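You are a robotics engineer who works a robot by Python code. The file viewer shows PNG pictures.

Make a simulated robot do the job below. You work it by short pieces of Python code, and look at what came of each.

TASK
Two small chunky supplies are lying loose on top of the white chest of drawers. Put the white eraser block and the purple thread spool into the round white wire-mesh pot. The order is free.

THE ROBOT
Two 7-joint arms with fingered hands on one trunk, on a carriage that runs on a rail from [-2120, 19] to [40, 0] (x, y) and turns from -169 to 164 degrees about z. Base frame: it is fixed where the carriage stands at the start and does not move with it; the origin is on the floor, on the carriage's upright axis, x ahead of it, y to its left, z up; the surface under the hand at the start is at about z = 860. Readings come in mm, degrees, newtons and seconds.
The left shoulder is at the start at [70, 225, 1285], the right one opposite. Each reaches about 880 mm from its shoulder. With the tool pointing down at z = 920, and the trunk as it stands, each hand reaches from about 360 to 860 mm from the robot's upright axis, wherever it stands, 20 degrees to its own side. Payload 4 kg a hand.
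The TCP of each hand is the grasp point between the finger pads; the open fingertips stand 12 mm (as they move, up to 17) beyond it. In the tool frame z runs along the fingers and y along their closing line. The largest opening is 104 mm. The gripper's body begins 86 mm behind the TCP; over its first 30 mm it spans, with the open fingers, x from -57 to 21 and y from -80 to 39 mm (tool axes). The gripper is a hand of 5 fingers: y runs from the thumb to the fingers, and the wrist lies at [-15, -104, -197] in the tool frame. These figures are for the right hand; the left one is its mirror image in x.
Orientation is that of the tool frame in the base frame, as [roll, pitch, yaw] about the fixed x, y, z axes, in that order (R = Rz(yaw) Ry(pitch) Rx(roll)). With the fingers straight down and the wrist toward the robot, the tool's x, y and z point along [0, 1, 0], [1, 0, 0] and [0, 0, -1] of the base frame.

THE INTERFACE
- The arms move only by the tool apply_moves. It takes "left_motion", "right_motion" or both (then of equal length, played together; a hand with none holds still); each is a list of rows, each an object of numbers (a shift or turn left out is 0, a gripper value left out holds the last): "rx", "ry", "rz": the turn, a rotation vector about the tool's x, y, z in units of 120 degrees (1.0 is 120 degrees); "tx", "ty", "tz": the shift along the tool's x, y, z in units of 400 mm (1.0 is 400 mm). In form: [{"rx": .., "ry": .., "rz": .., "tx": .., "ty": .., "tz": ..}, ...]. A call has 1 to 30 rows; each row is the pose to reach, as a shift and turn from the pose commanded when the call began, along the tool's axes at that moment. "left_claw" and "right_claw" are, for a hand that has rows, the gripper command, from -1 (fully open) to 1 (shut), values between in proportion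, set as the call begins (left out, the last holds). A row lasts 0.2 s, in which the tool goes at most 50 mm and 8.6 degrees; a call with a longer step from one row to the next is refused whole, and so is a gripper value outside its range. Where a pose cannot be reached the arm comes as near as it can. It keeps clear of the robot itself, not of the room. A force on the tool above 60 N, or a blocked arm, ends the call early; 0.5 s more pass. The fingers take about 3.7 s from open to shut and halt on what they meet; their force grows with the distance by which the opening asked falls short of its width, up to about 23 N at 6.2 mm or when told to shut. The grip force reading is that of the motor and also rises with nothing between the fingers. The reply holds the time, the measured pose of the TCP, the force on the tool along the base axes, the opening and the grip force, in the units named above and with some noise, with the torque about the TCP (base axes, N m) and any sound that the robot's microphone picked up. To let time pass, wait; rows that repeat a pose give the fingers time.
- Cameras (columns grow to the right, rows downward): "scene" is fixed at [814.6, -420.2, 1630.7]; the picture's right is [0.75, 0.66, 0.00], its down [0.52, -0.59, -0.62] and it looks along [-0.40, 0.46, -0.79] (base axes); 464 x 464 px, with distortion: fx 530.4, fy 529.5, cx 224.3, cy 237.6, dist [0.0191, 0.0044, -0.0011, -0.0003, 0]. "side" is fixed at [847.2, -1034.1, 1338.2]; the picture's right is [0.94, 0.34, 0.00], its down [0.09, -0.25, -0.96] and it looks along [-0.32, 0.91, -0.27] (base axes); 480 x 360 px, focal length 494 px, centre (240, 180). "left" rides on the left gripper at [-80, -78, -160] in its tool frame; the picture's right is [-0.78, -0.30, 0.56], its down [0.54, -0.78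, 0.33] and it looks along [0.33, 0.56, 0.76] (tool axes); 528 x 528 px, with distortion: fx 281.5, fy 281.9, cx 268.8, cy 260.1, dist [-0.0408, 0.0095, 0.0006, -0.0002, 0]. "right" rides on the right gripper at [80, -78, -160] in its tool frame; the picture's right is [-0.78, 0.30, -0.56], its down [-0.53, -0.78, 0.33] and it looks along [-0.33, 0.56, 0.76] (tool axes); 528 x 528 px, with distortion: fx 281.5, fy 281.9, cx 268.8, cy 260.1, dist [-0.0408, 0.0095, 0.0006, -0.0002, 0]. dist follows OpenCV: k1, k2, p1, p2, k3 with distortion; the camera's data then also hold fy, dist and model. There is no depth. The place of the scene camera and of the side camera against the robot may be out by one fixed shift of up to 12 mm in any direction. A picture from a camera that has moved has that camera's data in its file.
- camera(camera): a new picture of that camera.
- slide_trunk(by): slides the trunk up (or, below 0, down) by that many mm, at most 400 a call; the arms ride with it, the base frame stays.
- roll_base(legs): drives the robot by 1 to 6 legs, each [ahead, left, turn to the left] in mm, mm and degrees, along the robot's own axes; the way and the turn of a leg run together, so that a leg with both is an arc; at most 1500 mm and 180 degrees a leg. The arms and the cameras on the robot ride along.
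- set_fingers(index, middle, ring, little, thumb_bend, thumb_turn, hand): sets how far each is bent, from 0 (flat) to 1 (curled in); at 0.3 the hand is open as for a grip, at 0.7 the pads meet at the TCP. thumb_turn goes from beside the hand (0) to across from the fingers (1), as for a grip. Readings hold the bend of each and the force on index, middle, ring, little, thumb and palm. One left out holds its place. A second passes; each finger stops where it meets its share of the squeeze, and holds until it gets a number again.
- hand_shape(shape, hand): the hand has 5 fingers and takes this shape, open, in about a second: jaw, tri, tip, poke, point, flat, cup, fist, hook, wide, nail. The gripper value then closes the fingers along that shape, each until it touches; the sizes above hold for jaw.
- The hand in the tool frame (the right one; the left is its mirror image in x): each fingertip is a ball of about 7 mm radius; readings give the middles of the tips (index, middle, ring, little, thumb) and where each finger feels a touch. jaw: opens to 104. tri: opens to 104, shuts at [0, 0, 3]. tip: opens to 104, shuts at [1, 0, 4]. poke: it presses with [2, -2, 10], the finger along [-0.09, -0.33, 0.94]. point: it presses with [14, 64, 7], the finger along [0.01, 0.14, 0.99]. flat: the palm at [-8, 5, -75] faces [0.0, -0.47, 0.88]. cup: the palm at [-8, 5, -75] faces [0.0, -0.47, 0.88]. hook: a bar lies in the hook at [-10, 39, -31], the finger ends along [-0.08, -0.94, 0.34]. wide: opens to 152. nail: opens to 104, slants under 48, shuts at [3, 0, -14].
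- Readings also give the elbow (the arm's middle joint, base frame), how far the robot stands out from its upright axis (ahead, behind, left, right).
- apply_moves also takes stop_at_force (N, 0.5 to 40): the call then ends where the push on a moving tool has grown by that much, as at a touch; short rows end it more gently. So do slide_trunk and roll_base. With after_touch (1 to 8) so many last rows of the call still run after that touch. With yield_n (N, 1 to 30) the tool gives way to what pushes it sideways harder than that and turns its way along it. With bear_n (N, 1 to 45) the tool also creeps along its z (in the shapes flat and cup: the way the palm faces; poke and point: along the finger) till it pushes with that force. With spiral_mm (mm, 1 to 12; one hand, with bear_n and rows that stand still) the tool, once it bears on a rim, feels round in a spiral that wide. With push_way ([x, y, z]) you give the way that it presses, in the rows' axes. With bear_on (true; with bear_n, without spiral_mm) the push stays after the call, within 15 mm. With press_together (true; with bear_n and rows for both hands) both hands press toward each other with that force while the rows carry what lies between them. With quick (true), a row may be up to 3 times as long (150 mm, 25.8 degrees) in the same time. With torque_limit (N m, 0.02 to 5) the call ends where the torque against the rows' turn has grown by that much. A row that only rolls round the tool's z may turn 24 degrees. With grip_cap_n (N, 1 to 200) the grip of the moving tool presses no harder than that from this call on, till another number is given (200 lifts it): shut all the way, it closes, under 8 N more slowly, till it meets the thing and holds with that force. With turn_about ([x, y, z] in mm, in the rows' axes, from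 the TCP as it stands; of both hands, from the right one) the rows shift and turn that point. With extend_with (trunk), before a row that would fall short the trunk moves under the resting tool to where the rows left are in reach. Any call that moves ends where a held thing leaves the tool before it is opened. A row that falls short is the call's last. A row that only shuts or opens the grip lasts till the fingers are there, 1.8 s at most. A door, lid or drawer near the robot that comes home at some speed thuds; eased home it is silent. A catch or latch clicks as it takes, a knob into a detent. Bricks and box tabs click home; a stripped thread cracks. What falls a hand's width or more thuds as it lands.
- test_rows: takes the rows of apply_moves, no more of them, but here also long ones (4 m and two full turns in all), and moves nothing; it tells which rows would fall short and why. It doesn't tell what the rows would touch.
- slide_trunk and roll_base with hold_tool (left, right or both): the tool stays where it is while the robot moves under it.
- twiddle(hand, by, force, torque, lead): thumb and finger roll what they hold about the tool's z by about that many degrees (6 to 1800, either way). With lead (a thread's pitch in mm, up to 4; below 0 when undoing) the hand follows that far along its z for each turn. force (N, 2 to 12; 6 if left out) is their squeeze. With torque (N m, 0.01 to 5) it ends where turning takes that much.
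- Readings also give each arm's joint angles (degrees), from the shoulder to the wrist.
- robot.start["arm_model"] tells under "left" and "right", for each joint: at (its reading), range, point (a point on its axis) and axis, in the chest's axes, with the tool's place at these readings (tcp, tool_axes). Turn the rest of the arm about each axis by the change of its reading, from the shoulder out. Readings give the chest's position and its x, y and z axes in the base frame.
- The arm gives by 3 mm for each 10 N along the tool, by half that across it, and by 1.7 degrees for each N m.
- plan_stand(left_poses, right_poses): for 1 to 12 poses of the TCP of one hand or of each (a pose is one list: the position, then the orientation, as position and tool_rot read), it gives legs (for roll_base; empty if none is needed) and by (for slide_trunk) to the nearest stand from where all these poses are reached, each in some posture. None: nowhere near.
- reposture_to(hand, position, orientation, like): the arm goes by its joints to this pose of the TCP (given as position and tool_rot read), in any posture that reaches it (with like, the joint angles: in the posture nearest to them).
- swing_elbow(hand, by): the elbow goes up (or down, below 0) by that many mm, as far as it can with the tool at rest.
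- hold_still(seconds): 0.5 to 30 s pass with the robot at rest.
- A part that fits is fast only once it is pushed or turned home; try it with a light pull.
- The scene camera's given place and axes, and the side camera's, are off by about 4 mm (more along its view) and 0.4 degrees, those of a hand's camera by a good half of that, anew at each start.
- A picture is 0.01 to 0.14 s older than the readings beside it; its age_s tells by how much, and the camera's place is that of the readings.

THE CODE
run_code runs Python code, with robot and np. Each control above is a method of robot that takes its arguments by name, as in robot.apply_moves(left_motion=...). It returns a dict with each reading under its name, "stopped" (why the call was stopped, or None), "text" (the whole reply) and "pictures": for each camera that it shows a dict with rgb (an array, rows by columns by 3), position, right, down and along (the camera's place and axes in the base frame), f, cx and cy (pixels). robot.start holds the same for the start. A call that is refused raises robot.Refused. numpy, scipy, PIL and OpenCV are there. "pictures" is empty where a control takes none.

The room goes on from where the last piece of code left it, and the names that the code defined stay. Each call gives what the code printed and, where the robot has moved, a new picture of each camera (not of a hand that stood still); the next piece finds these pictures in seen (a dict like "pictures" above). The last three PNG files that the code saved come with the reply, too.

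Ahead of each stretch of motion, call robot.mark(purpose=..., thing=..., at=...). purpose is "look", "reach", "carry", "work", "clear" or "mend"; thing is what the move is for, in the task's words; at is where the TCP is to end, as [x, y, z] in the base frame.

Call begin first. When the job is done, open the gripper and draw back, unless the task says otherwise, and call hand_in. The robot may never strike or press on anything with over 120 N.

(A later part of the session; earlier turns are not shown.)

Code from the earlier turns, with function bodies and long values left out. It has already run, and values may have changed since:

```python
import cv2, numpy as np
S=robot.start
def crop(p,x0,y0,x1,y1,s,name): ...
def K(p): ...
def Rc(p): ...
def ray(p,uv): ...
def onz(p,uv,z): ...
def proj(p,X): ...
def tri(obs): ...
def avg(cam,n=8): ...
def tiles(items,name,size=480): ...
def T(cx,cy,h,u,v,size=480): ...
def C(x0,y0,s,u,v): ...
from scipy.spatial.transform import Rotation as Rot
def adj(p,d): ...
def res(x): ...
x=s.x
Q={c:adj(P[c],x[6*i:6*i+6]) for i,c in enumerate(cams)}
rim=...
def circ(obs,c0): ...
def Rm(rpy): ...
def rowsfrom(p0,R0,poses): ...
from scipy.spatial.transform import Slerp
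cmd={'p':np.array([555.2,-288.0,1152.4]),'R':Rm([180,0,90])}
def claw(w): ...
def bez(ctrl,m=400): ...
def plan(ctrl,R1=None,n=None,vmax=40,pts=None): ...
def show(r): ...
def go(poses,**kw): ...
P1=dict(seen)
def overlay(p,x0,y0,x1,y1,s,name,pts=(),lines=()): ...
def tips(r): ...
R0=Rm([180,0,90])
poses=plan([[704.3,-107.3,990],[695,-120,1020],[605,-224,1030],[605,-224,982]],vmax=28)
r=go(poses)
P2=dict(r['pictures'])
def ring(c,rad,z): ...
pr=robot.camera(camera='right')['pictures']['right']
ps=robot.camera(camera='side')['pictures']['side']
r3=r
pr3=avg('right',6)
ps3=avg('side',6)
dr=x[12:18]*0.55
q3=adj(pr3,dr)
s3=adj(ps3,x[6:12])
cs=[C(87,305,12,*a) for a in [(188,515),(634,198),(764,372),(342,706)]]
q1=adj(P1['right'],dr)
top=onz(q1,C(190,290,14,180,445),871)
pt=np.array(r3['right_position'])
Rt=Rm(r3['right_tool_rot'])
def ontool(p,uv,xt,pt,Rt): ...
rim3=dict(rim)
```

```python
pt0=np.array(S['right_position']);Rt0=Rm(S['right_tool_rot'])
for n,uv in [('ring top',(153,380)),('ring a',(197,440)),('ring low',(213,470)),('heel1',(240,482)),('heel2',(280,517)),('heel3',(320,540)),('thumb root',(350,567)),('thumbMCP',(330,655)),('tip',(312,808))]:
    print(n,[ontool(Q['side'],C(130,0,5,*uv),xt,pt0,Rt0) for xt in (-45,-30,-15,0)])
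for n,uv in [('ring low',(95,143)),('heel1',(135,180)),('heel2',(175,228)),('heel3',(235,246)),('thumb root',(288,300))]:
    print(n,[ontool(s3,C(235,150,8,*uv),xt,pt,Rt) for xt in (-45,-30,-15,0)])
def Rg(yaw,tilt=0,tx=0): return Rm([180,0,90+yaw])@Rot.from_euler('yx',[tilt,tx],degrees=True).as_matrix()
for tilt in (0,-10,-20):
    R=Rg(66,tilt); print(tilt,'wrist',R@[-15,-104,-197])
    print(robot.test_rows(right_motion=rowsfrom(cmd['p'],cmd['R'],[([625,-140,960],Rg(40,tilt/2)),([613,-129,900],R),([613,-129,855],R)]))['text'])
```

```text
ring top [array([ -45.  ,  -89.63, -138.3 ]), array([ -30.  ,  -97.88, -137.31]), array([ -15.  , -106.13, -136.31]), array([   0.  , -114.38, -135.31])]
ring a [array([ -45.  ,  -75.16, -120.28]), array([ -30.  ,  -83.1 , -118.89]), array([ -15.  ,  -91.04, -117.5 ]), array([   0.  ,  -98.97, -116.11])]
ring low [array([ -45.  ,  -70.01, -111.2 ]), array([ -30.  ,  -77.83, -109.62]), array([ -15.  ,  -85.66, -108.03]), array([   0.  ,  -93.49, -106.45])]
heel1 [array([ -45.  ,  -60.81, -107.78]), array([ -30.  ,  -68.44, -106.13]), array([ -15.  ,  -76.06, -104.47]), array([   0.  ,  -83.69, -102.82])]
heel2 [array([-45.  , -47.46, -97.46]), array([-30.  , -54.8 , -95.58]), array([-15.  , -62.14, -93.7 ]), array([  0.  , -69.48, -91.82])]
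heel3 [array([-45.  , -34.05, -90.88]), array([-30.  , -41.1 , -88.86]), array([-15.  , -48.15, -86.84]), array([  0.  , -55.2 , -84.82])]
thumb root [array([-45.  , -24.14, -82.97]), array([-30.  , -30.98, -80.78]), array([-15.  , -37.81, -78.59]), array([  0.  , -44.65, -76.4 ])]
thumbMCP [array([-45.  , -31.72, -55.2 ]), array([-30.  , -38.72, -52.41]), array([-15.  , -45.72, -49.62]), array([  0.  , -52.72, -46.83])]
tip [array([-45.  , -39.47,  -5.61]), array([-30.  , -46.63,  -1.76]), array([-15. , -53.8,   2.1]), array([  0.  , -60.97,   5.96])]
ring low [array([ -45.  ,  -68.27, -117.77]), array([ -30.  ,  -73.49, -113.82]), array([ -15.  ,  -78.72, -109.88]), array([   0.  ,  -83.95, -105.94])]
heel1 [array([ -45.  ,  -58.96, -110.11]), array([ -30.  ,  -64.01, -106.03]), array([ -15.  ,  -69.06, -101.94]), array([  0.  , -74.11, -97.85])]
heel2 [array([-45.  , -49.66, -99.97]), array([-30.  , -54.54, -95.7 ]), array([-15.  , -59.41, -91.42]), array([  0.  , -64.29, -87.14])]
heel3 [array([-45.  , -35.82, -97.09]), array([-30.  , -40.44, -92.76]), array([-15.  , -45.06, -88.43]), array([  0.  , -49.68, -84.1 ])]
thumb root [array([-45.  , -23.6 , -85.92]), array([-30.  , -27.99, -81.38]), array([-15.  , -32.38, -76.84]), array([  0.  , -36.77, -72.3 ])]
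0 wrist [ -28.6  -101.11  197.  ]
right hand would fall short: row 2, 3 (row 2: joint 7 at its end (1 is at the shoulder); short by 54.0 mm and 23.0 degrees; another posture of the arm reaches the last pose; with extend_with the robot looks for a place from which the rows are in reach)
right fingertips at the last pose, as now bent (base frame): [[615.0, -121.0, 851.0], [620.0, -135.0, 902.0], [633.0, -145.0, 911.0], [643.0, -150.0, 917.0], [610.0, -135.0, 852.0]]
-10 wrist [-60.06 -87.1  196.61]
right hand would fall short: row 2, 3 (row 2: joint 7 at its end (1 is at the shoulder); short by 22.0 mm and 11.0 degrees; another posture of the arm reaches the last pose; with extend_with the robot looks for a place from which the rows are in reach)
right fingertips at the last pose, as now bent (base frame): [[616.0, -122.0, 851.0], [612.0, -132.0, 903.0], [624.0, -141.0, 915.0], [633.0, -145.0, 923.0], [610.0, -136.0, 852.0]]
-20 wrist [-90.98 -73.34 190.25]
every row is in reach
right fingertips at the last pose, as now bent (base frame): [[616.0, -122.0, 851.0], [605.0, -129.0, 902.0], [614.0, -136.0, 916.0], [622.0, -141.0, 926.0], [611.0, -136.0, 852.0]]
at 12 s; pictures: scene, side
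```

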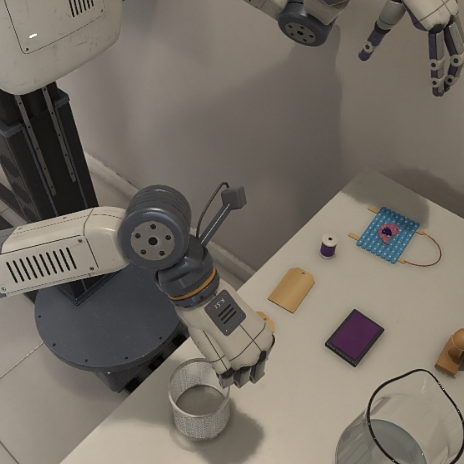

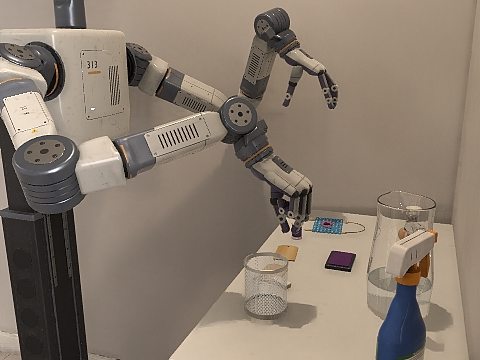

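```python
ax=np.array([0,.6,.8]);e1=np.array([1,0,0.]);e2=np.array([0,.8,-.6])
a=np.linspace(0,2*np.pi,72)[:,None]
body=[np.array([-15,-104,-197.])+ax*s_+rad*(np.cos(a)*e1+np.sin(a)*e2) for s_,rad in [(84,35),(76,38),(66,39),(55,39),(40,39)]]
hp=np.array([[(-45,-59,-110),(-45,-48,-99),(-45,-35,-95),(-45,-24,-85)],[(-30,-66,-106),(-30,-55,-96),(-30,-41,-90),(-30,-30,-81)],[(-15,-74,-103),(-15,-62,-93),(-15,-48,-87),(-15,-38,-78)],[(0,-72,-103),(0,-64,-92),(0,-54,-85),(0,-48,-70)],[(15,-60,-108),(15,-54,-95),(15,-48,-85),(15,-46,-70)]],float)
hp=cv2.resize(hp,(20,20),interpolation=cv2.INTER_LINEAR).reshape(-1,3)
body=np.vstack(body+[hp])
POT=np.array([609.5,-226.5])
def potclear(p,R,pts=body):
    W=p+pts@R.T; d=np.linalg.norm(W[:,:2]-POT,axis=1)-41.5; h=W[:,2]-956.5
    return np.min(np.where((d>0)&(h>0),np.hypot(d,h),np.maximum(d,h)))
for yaw in (58,62,66):
  for tilt in (0,-8,-12,-15,-18,-22):
    R=Rg(yaw,tilt); p=np.array([613.3,-129.3,869.5])-R@[3,0,-14]
    t=robot.test_rows(right_motion=rowsfrom(cmd['p'],cmd['R'],[([620,-135,970],Rg(40,tilt*.7)),(p+[0,0,45],R),(p,R)]))['text']
    print(yaw,tilt,round(potclear(p,R),1),t[:125].split('\n')[0])
```

```text
58 0 -6.3 right hand would fall short: row 2, 3 (row 2: joint 7 at its end (1 is at the shoulder); short by 54.0 mm and 14.0 degrees; a
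58 -8 -0.9 right hand would fall short: row 2, 3 (row 2: joint 7 at its end (1 is at the shoulder); short by 19.0 mm and 5.0 degrees; an
58 -12 2.2 every row is in reach
58 -15 5.3 every row is in reach
58 -18 8.6 every row is in reach
58 -22 13.0 every row is in reach
62 0 -6.9 right hand would fall short: row 2, 3 (row 2: joint 7 at its end (1 is at the shoulder); short by 55.0 mm and 18.0 degrees; a
62 -8 -1.8 right hand would fall short: row 2, 3 (row 2: joint 7 at its end (1 is at the shoulder); short by 32.0 mm and 10.0 degrees; a
62 -12 0.9 right hand would fall short: row 3 (row 3: joint 3, 7 at its end (1 is at the shoulder); short by 34.0 mm and 1.0 degrees; an
62 -15 3.8 every row is in reach
62 -18 6.9 every row is in reach
62 -22 11.0 every row is in reach
66 0 -7.6 right hand would fall short: row 2, 3 (row 2: joint 7 at its end (1 is at the shoulder); short by 59.0 mm and 22.0 degrees; a
66 -8 -3.0 right hand would fall short: row 2, 3 (row 2: joint 7 at its end (1 is at the shoulder); short by 40.0 mm and 15.0 degrees; a
66 -12 -0.3 right hand would fall short: row 2, 3 (row 2: joint 3, 7 at its end (1 is at the shoulder); short by 17.0 mm and 7.0 degrees;
66 -15 2.0 right hand would fall short: row 2 (row 2: joint 3, 7 at its end (1 is at the shoulder); short by 5.0 mm and 2.0 degrees; ano
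66 -18 4.7 every row is in reach
66 -22 8.7 every row is in reach
at 12 s; pictures: scene, side
```

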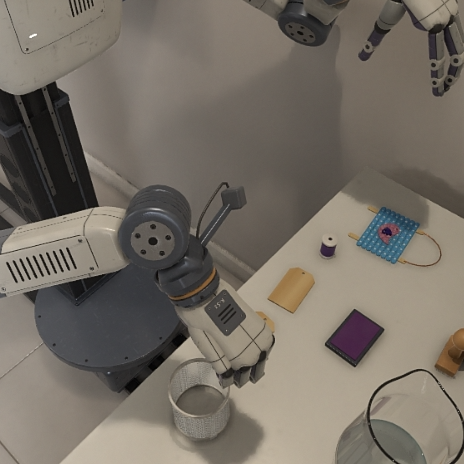

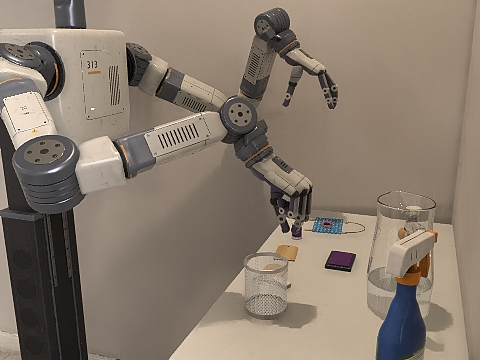

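```python
Rgr=Rg(64,-22); Ec=np.array([613.3,-129.3,869.5])
pg=Ec-Rgr@[3,0,-14]; ppre=pg+[0,0,38]
fing=np.array([[xx,yy,zz] for xx in (-10,10) for yy in (-68,-45,-20,20,65) for zz in (10,-20,-50)]+[[xx,yy,zz] for xx,zz in ((-38,-20),(-58,-33),(-58,-80)) for yy in (-15,10,35)],float)
pts=bez([cmd['p'],[622,-135,1000],[ppre[0],ppre[1]+4,960],ppre])
poses=plan(None,Rgr,n=15,pts=pts)
cl=[round(potclear(p,R,np.vstack([body,fing[fing[:,1]>(-70 if i<9 else -50)]]))) for i,(p,R) in enumerate(poses)]
t=robot.test_rows(right_motion=rowsfrom(cmd['p'],cmd['R'],poses+[(pg,Rgr)]))['text']
print(pg,cl,t)
assert min(cl)>12 and t.startswith('every')
robot.mark(purpose='mend',thing='white eraser block',at=[float(v) for v in pg])
r=robot.hand_shape(shape='nail',hand='right'); print(r['right_fingertips'])
r=go(poses,right_claw=claw(29))
pr4=avg('right',4); q4=adj(pr4,np.r_[Rgr@R0.T@dr[:3],Rgr@R0.T@dr[3:]])
E2=np.array([onz(q3,c,z) for c,z in zip(cs,(871.5,869,869,871.5))])
overlay(q4,190,240,340,390,7,'a.png',tips(r),[E2])
```

```text
[ 620.51 -132.82  857.64] [44, 42, 40, 36, 31, 25, 19, 15, 9, 13, 10, 8, 7, 6, 6] every row is in reach
right fingertips at the last pose, as now bent (base frame): [[624.0, -126.0, 854.0], [611.0, -131.0, 905.0], [620.0, -139.0, 919.0], [626.0, -144.0, 929.0], [618.0, -140.0, 855.0]]
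Traceback (most recent call last):
  File "code16", line 10, in <module>
    assert min(cl)>12 and t.startswith('every')
           ^^^^^^^^^^^^^^^^^^^^^^^^^^^^^^^^^^^^
AssertionError
at 12 s; pictures: scene, side
```

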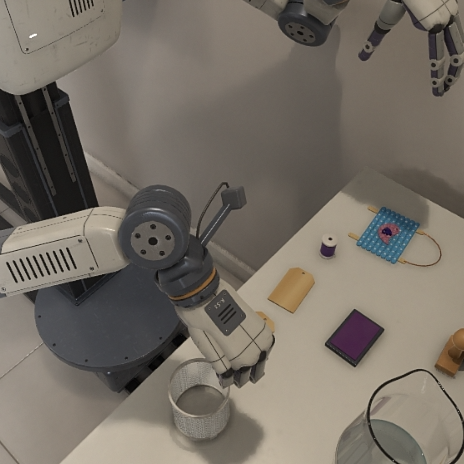

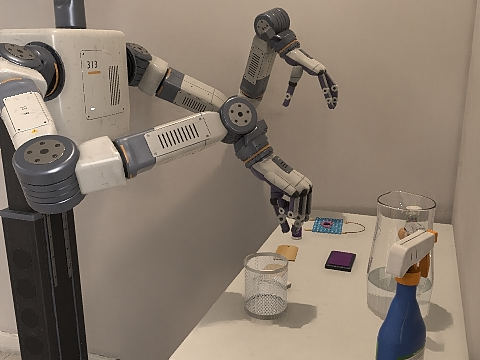

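```python
def thumbclear(p,R,w):
    h=w/2+7.5
    return potclear(p,R,np.array([[2,-h,-14+17*max(0,(w-48)/56)],[0,-max(h+3,42),-24],[0,-46,-52]]))-10
ppre=pg+[0,2,36]
pts=bez([cmd['p'],[620,-122,1005],[ppre[0],ppre[1]+20,950],ppre])
poses=plan(None,Rgr,n=16,pts=pts)
cl=[(round(potclear(p,R,np.vstack([body,fing[30:]]))),round(thumbclear(p,R,max(29,104-5.6*(i+1))))) for i,(p,R) in enumerate(poses)]
t=robot.test_rows(right_motion=rowsfrom(cmd['p'],cmd['R'],poses+[(pg,Rgr)]))['text']
print(cl,t[:60])
assert np.min(cl)>7 and t.startswith('every')
robot.mark(purpose='mend',thing='white eraser block',at=[float(v) for v in pg])
r=robot.hand_shape(shape='nail',hand='right'); print(r['right_fingertips'])
r=go(poses,right_claw=claw(29))
def handcam(n=4):
    p=avg('right',n);M=cmd['R']@R0.T;return adj(p,np.r_[M@dr[:3],M@dr[3:]])
q4=handcam()
E2=np.array([onz(q3,c,z) for c,z in zip(cs,(871.5,869,869,871.5))])
overlay(q4,190,240,340,390,7,'a.png',tips(r),[E2])
crop(avg('scene',4),130,280,290,440,6,'b.png')
```

```text
[(74, 44), (74, 45), (73, 46), (71, 46), (67, 46), (61, 45), (53, 43), (46, 40), (39, 37), (35, 32), (34, 28), (33, 23), (33, 19), (34, 16), (32, 13), (31, 12)] every row is in reach
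right fingertips at the last pose, as 
[[0.6, 55.0, 3.8], [-8.6, -2.1, -46.1], [-25.1, -7.0, -55.9], [-36.1, -7.6, -61.9], [-0.4, -56.4, 3.1]]
t 16.2 stopped None
   right_position: [621.9, -130.3, 893.1]
   right_tool_rot: [-179.9, 21.9, 154.1]
   right_wrist_force: [0.1, -1.0, 0.5]
   right_ft_torque: [-0.02, 0.0, -0.01]
   right_width: 28.3
   right_grasp_force: 0.0
   right_shape: nail
   right_bend: [0.7, 0.93, 0.95, 0.96, 0.5, 1.0]
   right_finger forces: [0.0, 0.0, 0.1, 0.0, 0.0, 0.0]
   right_fingertips: [[2.3, 21.6, -13.8], [-9.3, -3.0, -46.9], [-25.3, -7.0, -54.5], [-35.9, -7.9, -60.7], [1.9, -21.9, -14.0]]
   right_joint angles: [81.5, 37.6, -112.9, 89.8, -127.6, 24.2, -172.6]
   right_elbow: [346.3, -416.6, 1235.0]
   right joints allow a turn about the tool's z of: [30.0, 0.0]
   trunk travel left (down, up): [-780.0, 160.0]
   robot x, y, heading: [-0.1, 3.4, -0.0]
   chest position: [-0.5, -0.3, 1284.9]
at 16 s; pictures: scene, right, side, a.png, b.png
```

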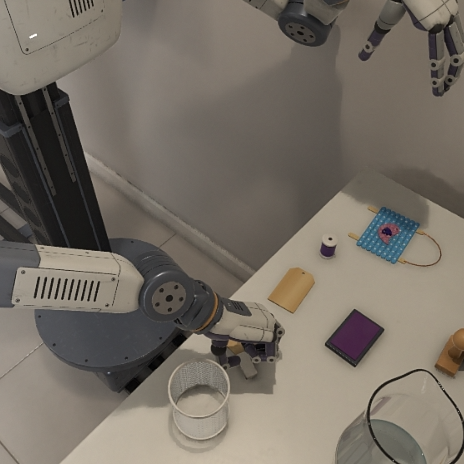

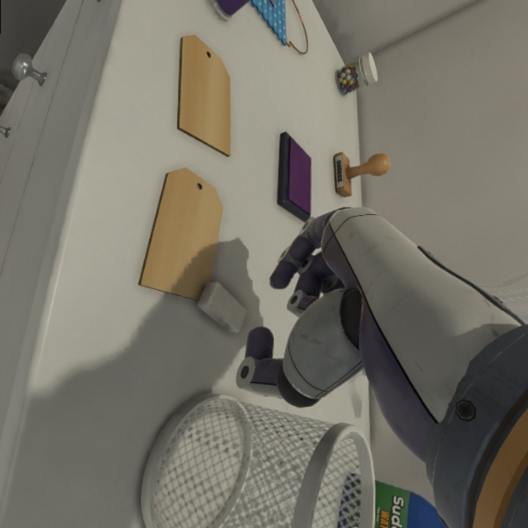

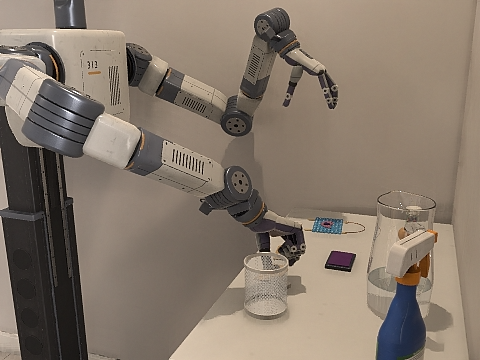

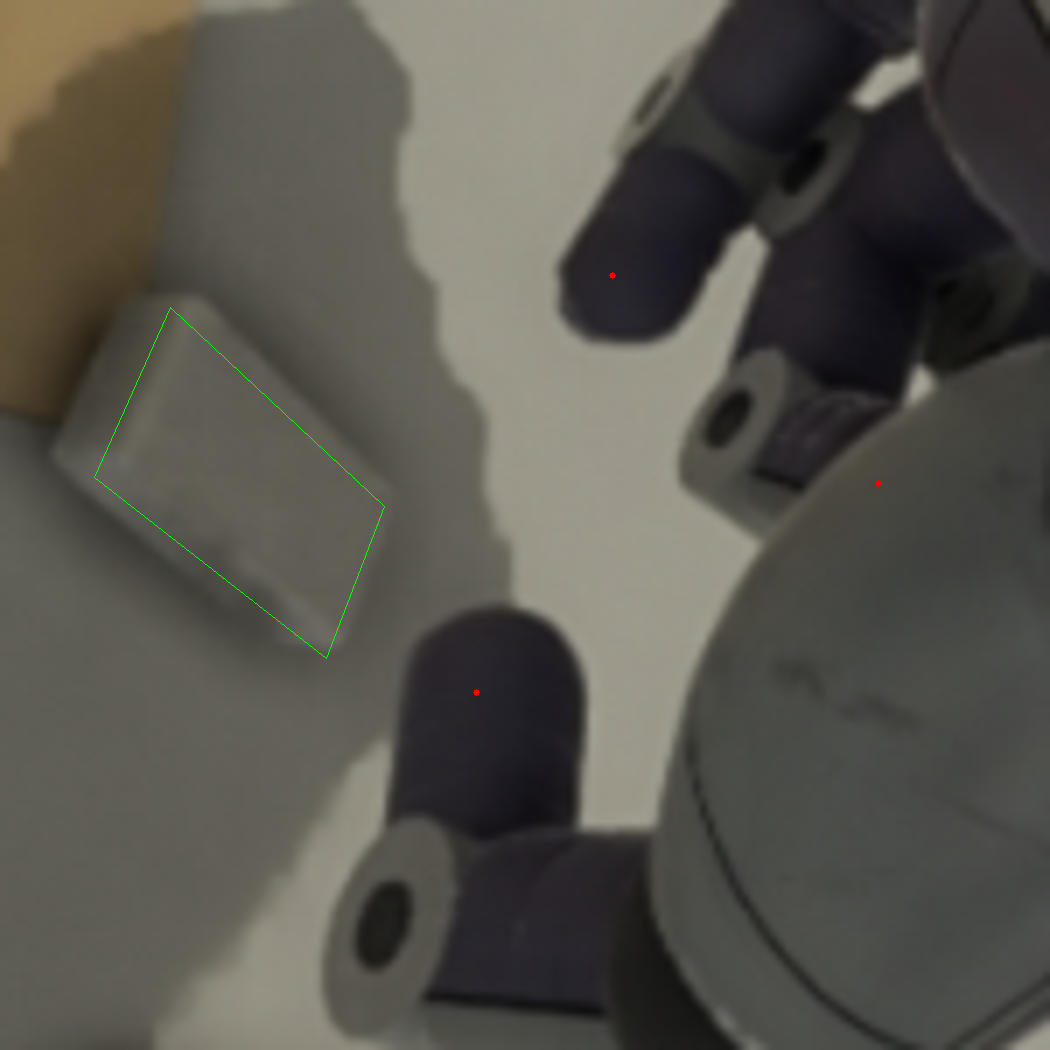

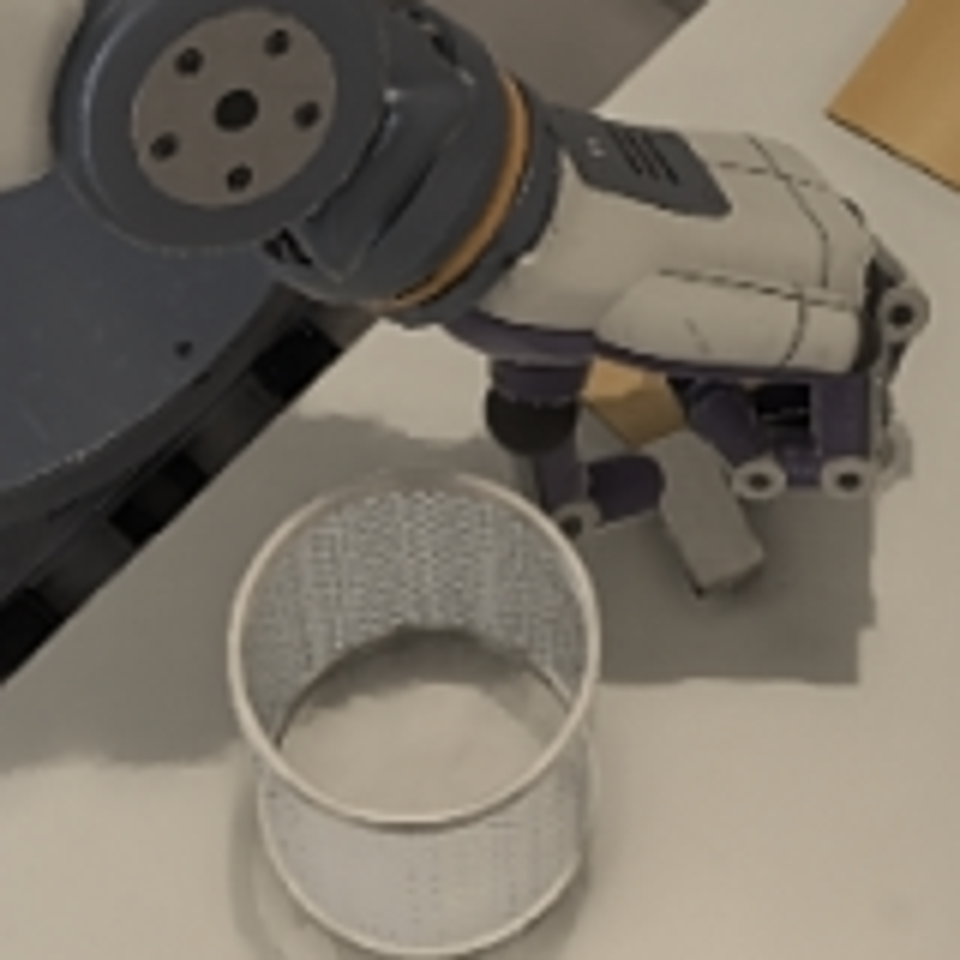

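```python
tp=tips(r); mid=(tp[0]+tp[4])/2; print(mid)
tgt=cmd['p']+np.array([613.0,-129.2,873.0])-mid
robot.mark(purpose='mend',thing='white eraser block',at=[float(v) for v in tgt-[0,0,4]])
r=go(plan([[tgt[0],tgt[1],tgt[2]+15],tgt],n=6),stop_at_force=3)
if not r['stopped']:
    down=[float(v) for v in cmd['R'].T@[0,0,-1.]]
    r=go([(cmd['p'],cmd['R'])]*4,bear_n=3,push_way=down)
print(tips(r)[[0,4]])
overlay(handcam(2),190,240,340,390,7,'a.png',tips(r),[E2])
```

```text
[ 615.43 -127.3   905.21]
t 18.2 stopped None
   right_position: [618.3, -132.1, 861.7]
   right_tool_rot: [-179.9, 21.9, 154.1]
   right_wrist_force: [-0.5, 0.1, 0.8]
   right_ft_torque: [-0.01, 0.01, 0.0]
   right_width: 28.3
   right_grasp_force: 0.2
   right_shape: nail
   right_bend: [0.7, 0.93, 0.95, 0.96, 0.5, 1.0]
   right_finger forces: [0.0, 0.0, 0.0, 0.1, 0.0, 0.0]
   right_fingertips: [[2.3, 21.6, -13.8], [-9.3, -3.0, -46.9], [-25.3, -7.0, -54.5], [-35.9, -7.9, -60.7], [1.9, -21.9, -14.0]]
   right_joint angles: [82.0, 34.6, -120.5, 86.6, -136.8, 18.4, -160.6]
   right_elbow: [356.5, -405.7, 1237.5]
   right joints allow a turn about the tool's z of: [20.0, -10.0]
   trunk travel left (down, up): [-780.0, 160.0]
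   robot x, y, heading: [-0.1, 3.4, -0.0]
   chest position: [-0.9, 0.1, 1287.4]
t 19.3 stopped None
   right_position: [617.2, -133.7, 855.9]
   right_tool_rot: [-179.9, 21.9, 154.1]
   right_wrist_force: [-0.7, 0.5, 0.0]
   right_mean force: [0.16, 0.22, -0.24]
   right_ft_torque: [0.02, 0.0, 0.03]
   right_width: 28.3
   right_grasp_force: 0.1
   right_shape: nail
   right_bend: [0.7, 0.93, 0.95, 0.96, 0.5, 1.0]
   right_finger forces: [0.0, 0.0, 0.1, 0.1, 0.1, 0.0]
   right_fingertips: [[2.3, 21.6, -13.8], [-9.3, -3.0, -46.9], [-25.3, -7.0, -54.5], [-35.9, -7.9, -60.7], [1.9, -21.9, -14.0]]
   right_joint angles: [81.3, 34.5, -120.3, 86.0, -137.3, 18.2, -160.5]
   right_elbow: [358.1, -404.6, 1232.9]
   right joints allow a turn about the tool's z of: [20.0, -10.0]
   trunk travel left (down, up): [-780.0, 160.0]
   robot x, y, heading: [-0.1, 3.4, -0.0]
   chest position: [-0.7, 0.1, 1287.3]
[[ 620.11 -111.07  867.81]
 [ 601.35 -150.32  868.22]]
at 19 s; pictures: scene, right, side, a.png
```

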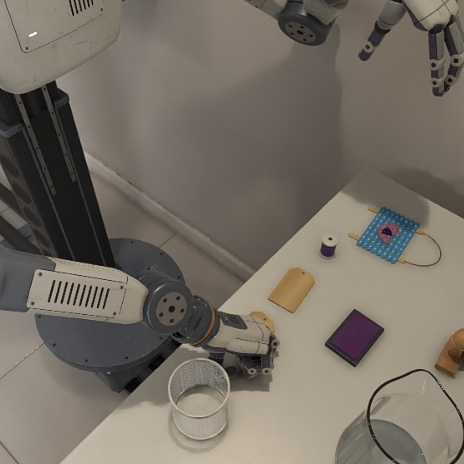

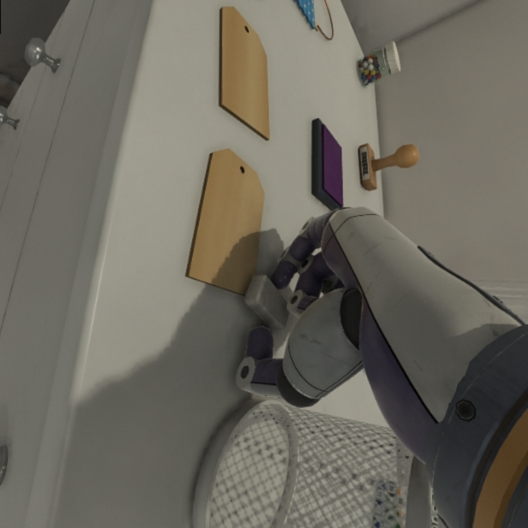

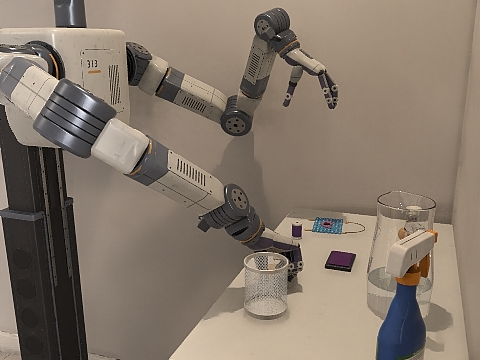

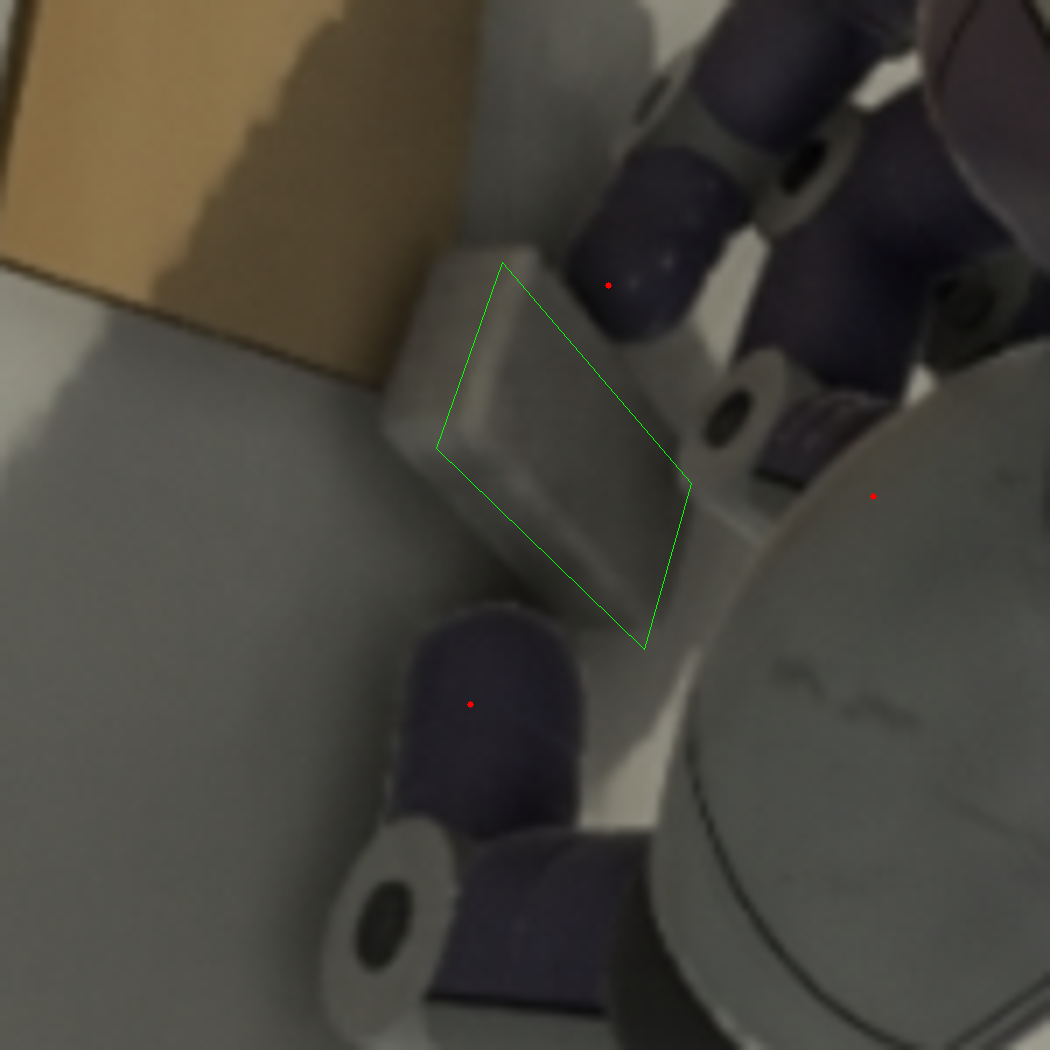

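```python
cmd['p'][2]-=5.8
p_=cmd['p']+[1.8,0.8,0]
r=go([(p_,cmd['R'])]*4,bear_n=3,push_way=down)
print(tips(r)[[0,4]])
overlay(handcam(2),190,240,340,390,7,'a.png',tips(r),[E2])
crop(avg('side',3),210,200,330,330,8,'b.png')
```

```text
t 20.3 stopped None
   right_position: [620.8, -131.6, 856.0]
   right_tool_rot: [-180.0, 21.9, 154.0]
   right_wrist_force: [-0.2, -0.8, 3.6]
   right_mean force: [0.36, -0.29, 2.48]
   right_ft_torque: [0.08, 0.0, 0.03]
   right_width: 29.3
   right_grasp_force: 0.1
   right_shape: nail
   right_bend: [0.71, 0.93, 0.95, 0.96, 0.5, 1.0]
   right_finger forces: [3.6, 0.0, 0.0, 0.0, 0.0, 0.0]
   right_fingertips: [[2.3, 20.9, -14.3], [-9.3, -3.0, -46.9], [-25.3, -7.0, -54.5], [-35.9, -7.9, -60.7], [2.2, -22.6, -15.1]]
   right_touch: [[6.5, 17.3, -7.1], -, -, -, -]
   right_joint angles: [81.0, 34.1, -120.2, 85.4, -137.3, 17.9, -160.5]
   right_elbow: [356.5, -398.0, 1229.8]
   right joints allow a turn about the tool's z of: [20.0, -10.0]
   trunk travel left (down, up): [-780.0, 160.0]
   robot x, y, heading: [-0.1, 3.4, -0.0]
   chest position: [-1.0, 0.1, 1287.3]
[[ 623.25 -109.54  868.41]
 [ 604.   -148.55  869.19]]
at 20 s; pictures: scene, side, a.png, b.png
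```

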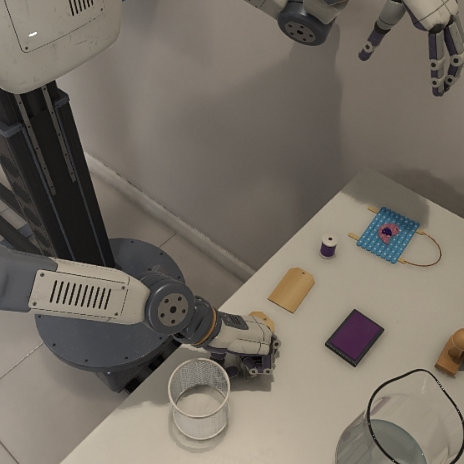

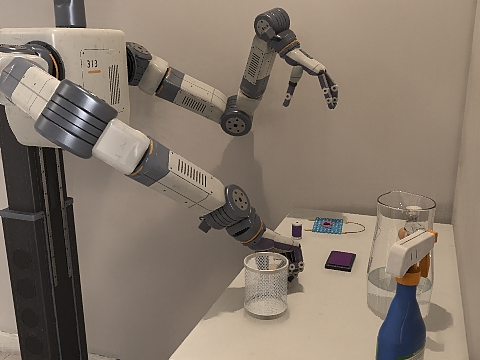

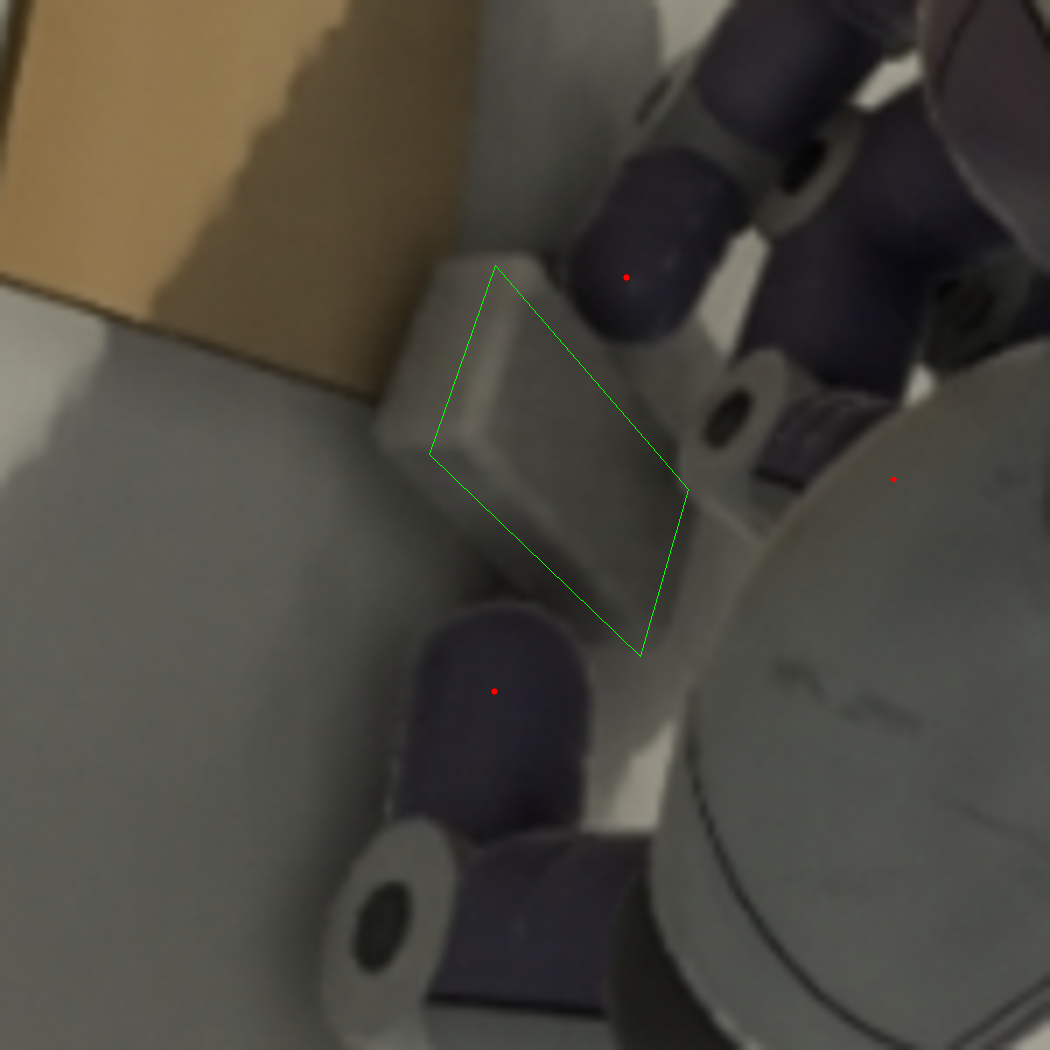

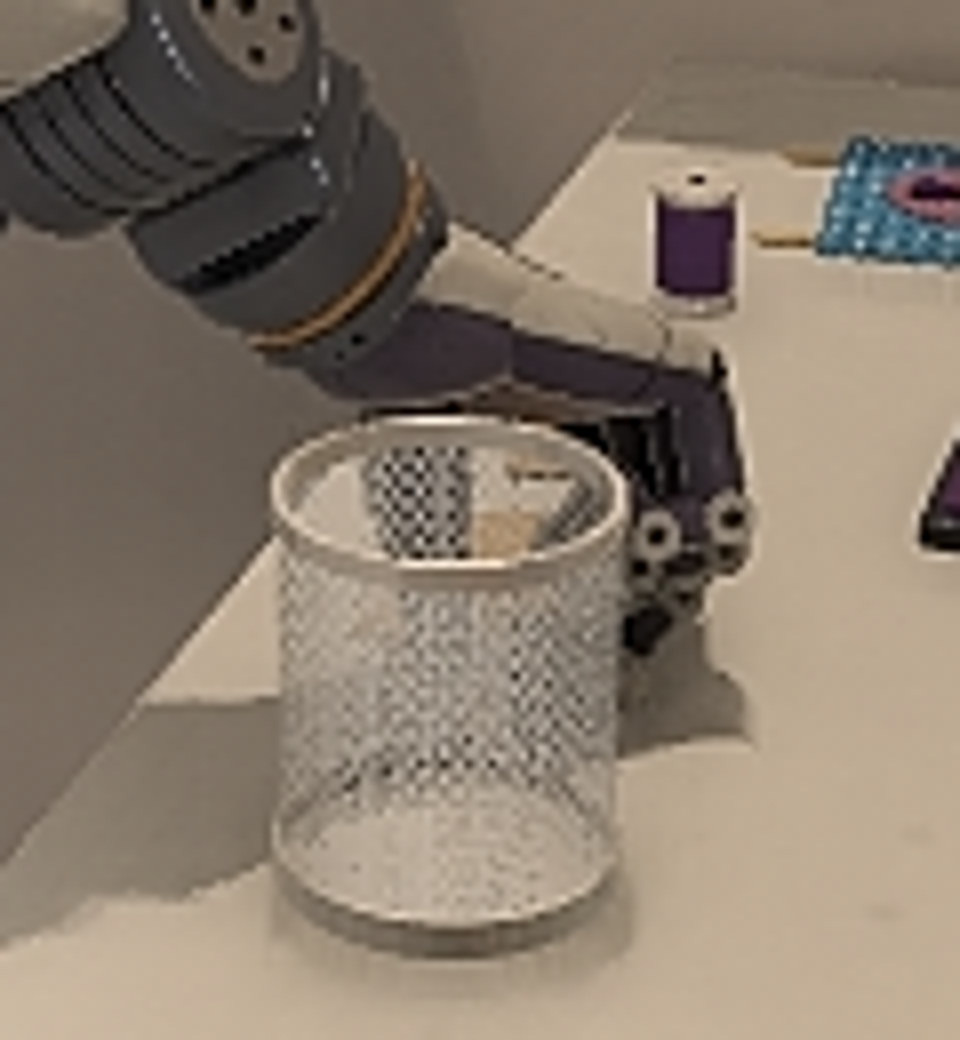

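```python
cmd['p']=np.array([620.3,-132.3,855.7])
r=go([(cmd['p'],cmd['R'])],right_claw=1,grip_cap_n=5,bear_n=3,push_way=down)
print(tips(r)[[0,4]])
h5=handcam(2); overlay(h5,190,240,340,390,7,'a.png',tips(r))
```

```text
t 21.8 stopped None
   right_position: [620.4, -132.0, 856.5]
   right_tool_rot: [-179.9, 21.9, 154.1]
   right_wrist_force: [1.0, 0.1, 2.7]
   right_ft_torque: [0.03, 0.02, -0.02]
   right_width: 15.1
   right_grasp_force: 4.9
   right_shape: nail
   right_bend: [0.73, 0.96, 0.98, 0.99, 0.5, 1.0]
   right_finger forces: [7.6, 0.1, 0.0, 0.0, 5.0, 0.0]
   right_fingertips: [[3.6, 13.7, -13.6], [-9.1, -3.6, -52.2], [-25.3, -7.2, -60.8], [-35.8, -7.8, -66.3], [2.8, -17.0, -14.7]]
   right_touch: [[3.1, 9.0, -9.7], -, -, -, [1.5, -10.8, -13.4]]
   right_joint angles: [81.1, 34.1, -120.2, 85.5, -137.2, 18.0, -160.5]
   right_elbow: [359.7, -398.4, 1230.6]
   right joints allow a turn about the tool's z of: [20.0, -10.0]
   trunk travel left (down, up): [-780.0, 160.0]
   robot x, y, heading: [-0.1, 3.4, -0.0]
   chest position: [-1.0, 0.2, 1287.3]
[[ 618.83 -115.98  867.75]
 [ 605.71 -143.73  869.12]]
at 22 s; pictures: scene, right, side, a.png
```

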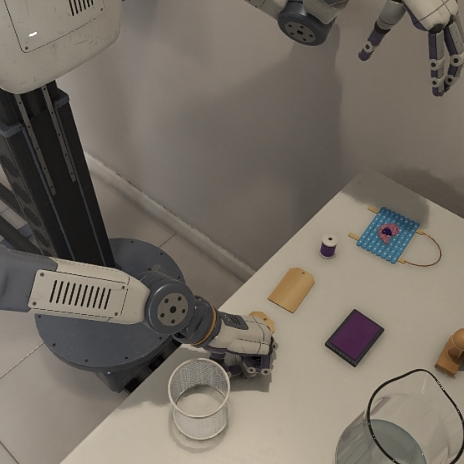

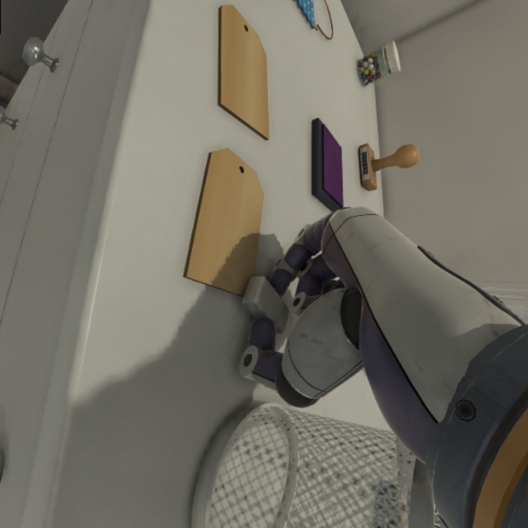

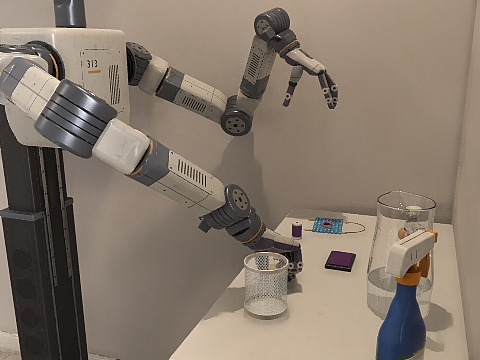

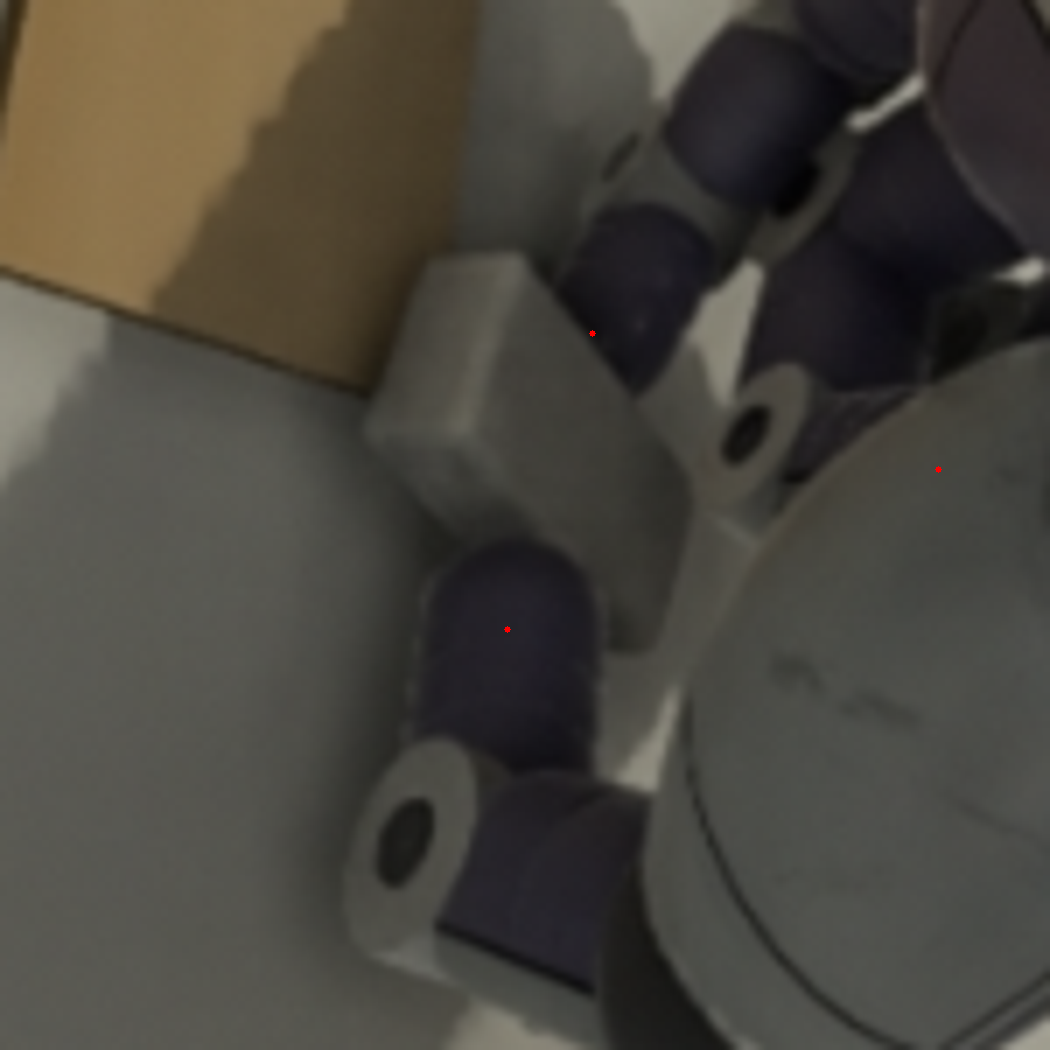

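```python
r5=r; pt5=np.array(r['right_position']);Rt5=Rm(r['right_tool_rot'])
for n,uv,xt in [('thIP',(405,842),11),('idxDIP',(620,158),12),('midDIP',(745,437),-3)]:
    print(n,ontool(h5,C(190,240,7,*uv),xt,pt5,Rt5))
def chain(js,n=8):
    js=np.array(js,float); return np.vstack([np.linspace(js[i],js[i+1],n) for i in range(len(js)-1)])
curled=np.vstack([chain([[-12,30,-80,10],[-12,33,-28,9.5],[-11,6,-32,8.5],[-9,-3,-48,8]]),chain([[-31,27,-80,10],[-29,24,-33,9.5],[-27,0,-39,8.5],[-25,-7,-56,8]]),chain([[-48,21,-79,10],[-45,13,-42,9],[-41,-4,-46,8],[-36,-8,-62,8]])])
def nailmodel(o): return np.vstack([curled,chain([[3,-16-o,-14,8.5],[3,-39-o,-22,9.5],[3,-42-o/2,-52,11]]),chain([[3,14+o,-14,8.5],[5,27+o,-22,8.5],[8,41+o,-42,9.5],[13,25,-85,10]])])
ex=Rgr.T@[0.913,-0.408,0];ey=Rgr.T@[0.408,0.913,0];ez=Rgr.T@[0,0,1.]
eras=np.array([np.r_[np.array([3,-1.5,-14])+ex*a_+ey*b_+ez*c_,0] for a_ in(-20,20) for b_ in (-9,9) for c_ in (-7.5,3)])
def wallclear(p,R,M):
    W=p+M[:,:3]@R.T; d=np.linalg.norm(W[:,:2]-POT,axis=1)-39.5; h=np.maximum(W[:,2]-954.5,0)
    return np.hypot(d,h)-2-M[:,3]
def deepest(R,M,obj,marg=4):
    best=None
    c=obj[:,:3].mean(0)
    for dx in range(-20,21,2):
        for dy in range(-20,21,2):
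            p=np.r_[POT+[dx,dy],985]-R@c
            if np.linalg.norm((p+obj[:,:3]@R.T)[:,:2]-POT,axis=1).max()>37.5-7: continue
            W=p+M[:,:3]@R.T; d=np.abs(np.linalg.norm(W[:,:2]-POT,axis=1)-39.5); rr=M[:,3]+2+marg
            k=d<rr; dz=np.min(W[k,2]-954.5-np.sqrt(rr[k]**2-d[k]**2))
            if best is None or dz>best[0]: best=(dz,dx,dy,p-[0,0,dz])
    return best[1:],round((best[3]+obj[:,:3]@R.T)[:,2].min(),1)
M=np.vstack([nailmodel(0),nailmodel(4)])
for tilt in (-10,-22,-35):
    for tx in (-30,-15,0,15,30): print(tilt,tx,deepest(Rg(30,tilt,tx),M,eras))
```

```text
thIP [ 11.   -40.28 -25.58]
idxDIP [ 12.    25.1  -23.89]
midDIP [ -3.     0.65 -33.91]
-10 -30 ((8, 8, array([ 626.34, -220.15,  970.16])), np.float64(966.7))
-10 -15 ((10, 6, array([ 626.16, -223.41,  958.2 ])), np.float64(957.3))
-10 0 ((6, -2, array([ 619.73, -232.82,  948.91])), np.float64(950.6))
-10 15 ((-10, -6, array([ 601.2 , -238.28,  948.08])), np.float64(947.7))
-10 30 ((-10, -6, array([ 598.76, -239.69,  960.67])), np.float64(958.2))
-22 -30 ((10, 6, array([ 628.8 , -224.4 ,  970.97])), np.float64(969.2))
-22 -15 ((10, 6, array([ 626.92, -225.48,  960.03])), np.float64(961.4))
-22 0 ((6, -2, array([ 620.81, -234.7 ,  950.84])), np.float64(955.2))
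-22 15 ((-10, -6, array([ 602.61, -239.97,  951.32])), np.float64(953.4))
-22 30 ((-10, -6, array([ 600.48, -241.2 ,  963.55])), np.float64(963.2))
-35 -30 ((10, 6, array([ 628.89, -226.61,  973.41])), np.float64(966.1))
-35 -15 ((10, 6, array([ 627.44, -227.44,  962.94])), np.float64(958.1))
-35 0 ((4, 0, array([ 619.79, -234.39,  953.77])), np.float64(951.6))
-35 15 ((-10, -6, array([ 604.05, -241.4 ,  956.17])), np.float64(952.4))
-35 30 ((-10, -8, array([ 602.34, -244.38,  967.68])), np.float64(962.4))
at 22 s; pictures: none, as the robot has not moved
```

```python
Rrel=Rg(30,-3,6); b=deepest(Rrel,M,eras); print(b); prel=b[0][2]
p1=cmd['p']+[0,0,24]
sv=dict(cmd); cmd['p']=p1
pts=bez([p1,p1+[0,10,90],p1+[0,5,125],prel+[0,8,55],prel+[0,0,16]])
ps_=plan(None,n=14,pts=pts); sl=Slerp([0,1],Rot.from_matrix([Rgr,Rrel]))
ss=lambda u:(lambda v:3*v*v-2*v**3)(float(np.clip(u,0,1)))
carry=[(p,sl(ss((i+1-3)/11)).as_matrix()) for i,(p,_) in enumerate(ps_)]
cmd.update(sv)
cl=[(round(potclear(p,R)),round(wallclear(p,R,np.vstack([nailmodel(0),eras])).min())) for p,R in carry]; print(cl)
t=robot.test_rows(right_motion=rowsfrom(cmd['p'],cmd['R'],[(p1,Rgr)]+carry+[(prel,Rrel)]))['text']; print(t[:80])
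assert np.min(cl)>9 and t.startswith('every')
robot.mark(purpose='carry',thing='white eraser block',at=[float(v) for v in prel])
r=go([(cmd['p']+[0,0,8*i],Rgr) for i in (1,2,3)])
if not r['stopped'] and r['right_width']>13.3 and min(r['right_finger forces'][0],r['right_finger forces'][4])>3.5:
    r=go(carry)
h6=handcam(1); overlay(h6,170,220,370,420,5,'a.png',tips(r),[ring(POT,39.5,956)])
overlay(adj(avg('side',1),x[6:12]),200,170,340,330,7,'b.png',tips(r),[ring(POT,39.5,956)])
```

```text
((-2, -4, array([ 609.96, -234.23,  947.01])), np.float64(946.5))
[(25, 15), (30, 16), (34, 17), (44, 18), (59, 19), (76, 26), (91, 35), (100, 35), (102, 36), (101, 35), (96, 33), (89, 27), (83, 19), (80, 16)]
every row is in reach
right fingertips at the last pose, as now bent (base frame
t 22.9 stopped None
   right_position: [619.0, -132.0, 878.2]
   right_tool_rot: [-179.9, 21.9, 154.0]
   right_wrist_force: [0.2, 0.5, 0.5]
   right_ft_torque: [-0.04, -0.01, -0.01]
   right_width: 15.4
   right_grasp_force: 2.4
   right_shape: nail
   right_bend: [0.73, 0.98, 1.0, 1.0, 0.5, 1.0]
   right_finger forces: [2.9, 0.0, 0.0, 0.0, 3.0, 0.0]
   right_fingertips: [[2.8, 13.7, -12.9], [-8.7, -2.9, -53.2], [-24.3, -5.3, -63.2], [-36.3, -6.6, -67.8], [3.0, -17.9, -14.4]]
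   right_touch: [[3.5, 9.2, -14.6], -, -, -, [2.3, -10.3, -13.7]]
   right_joint angles: [84.7, 35.0, -121.5, 88.5, -134.6, 19.2, -161.2]
   right_elbow: [357.0, -406.4, 1250.0]
   right joints allow a turn about the tool's z of: [20.0, -10.0]
   trunk travel left (down, up): [-780.0, 160.0]
   robot x, y, heading: [-0.1, 3.4, -0.0]
   chest position: [-0.6, 0.1, 1287.3]
at 23 s; pictures: scene, right, side, a.png, b.png
```

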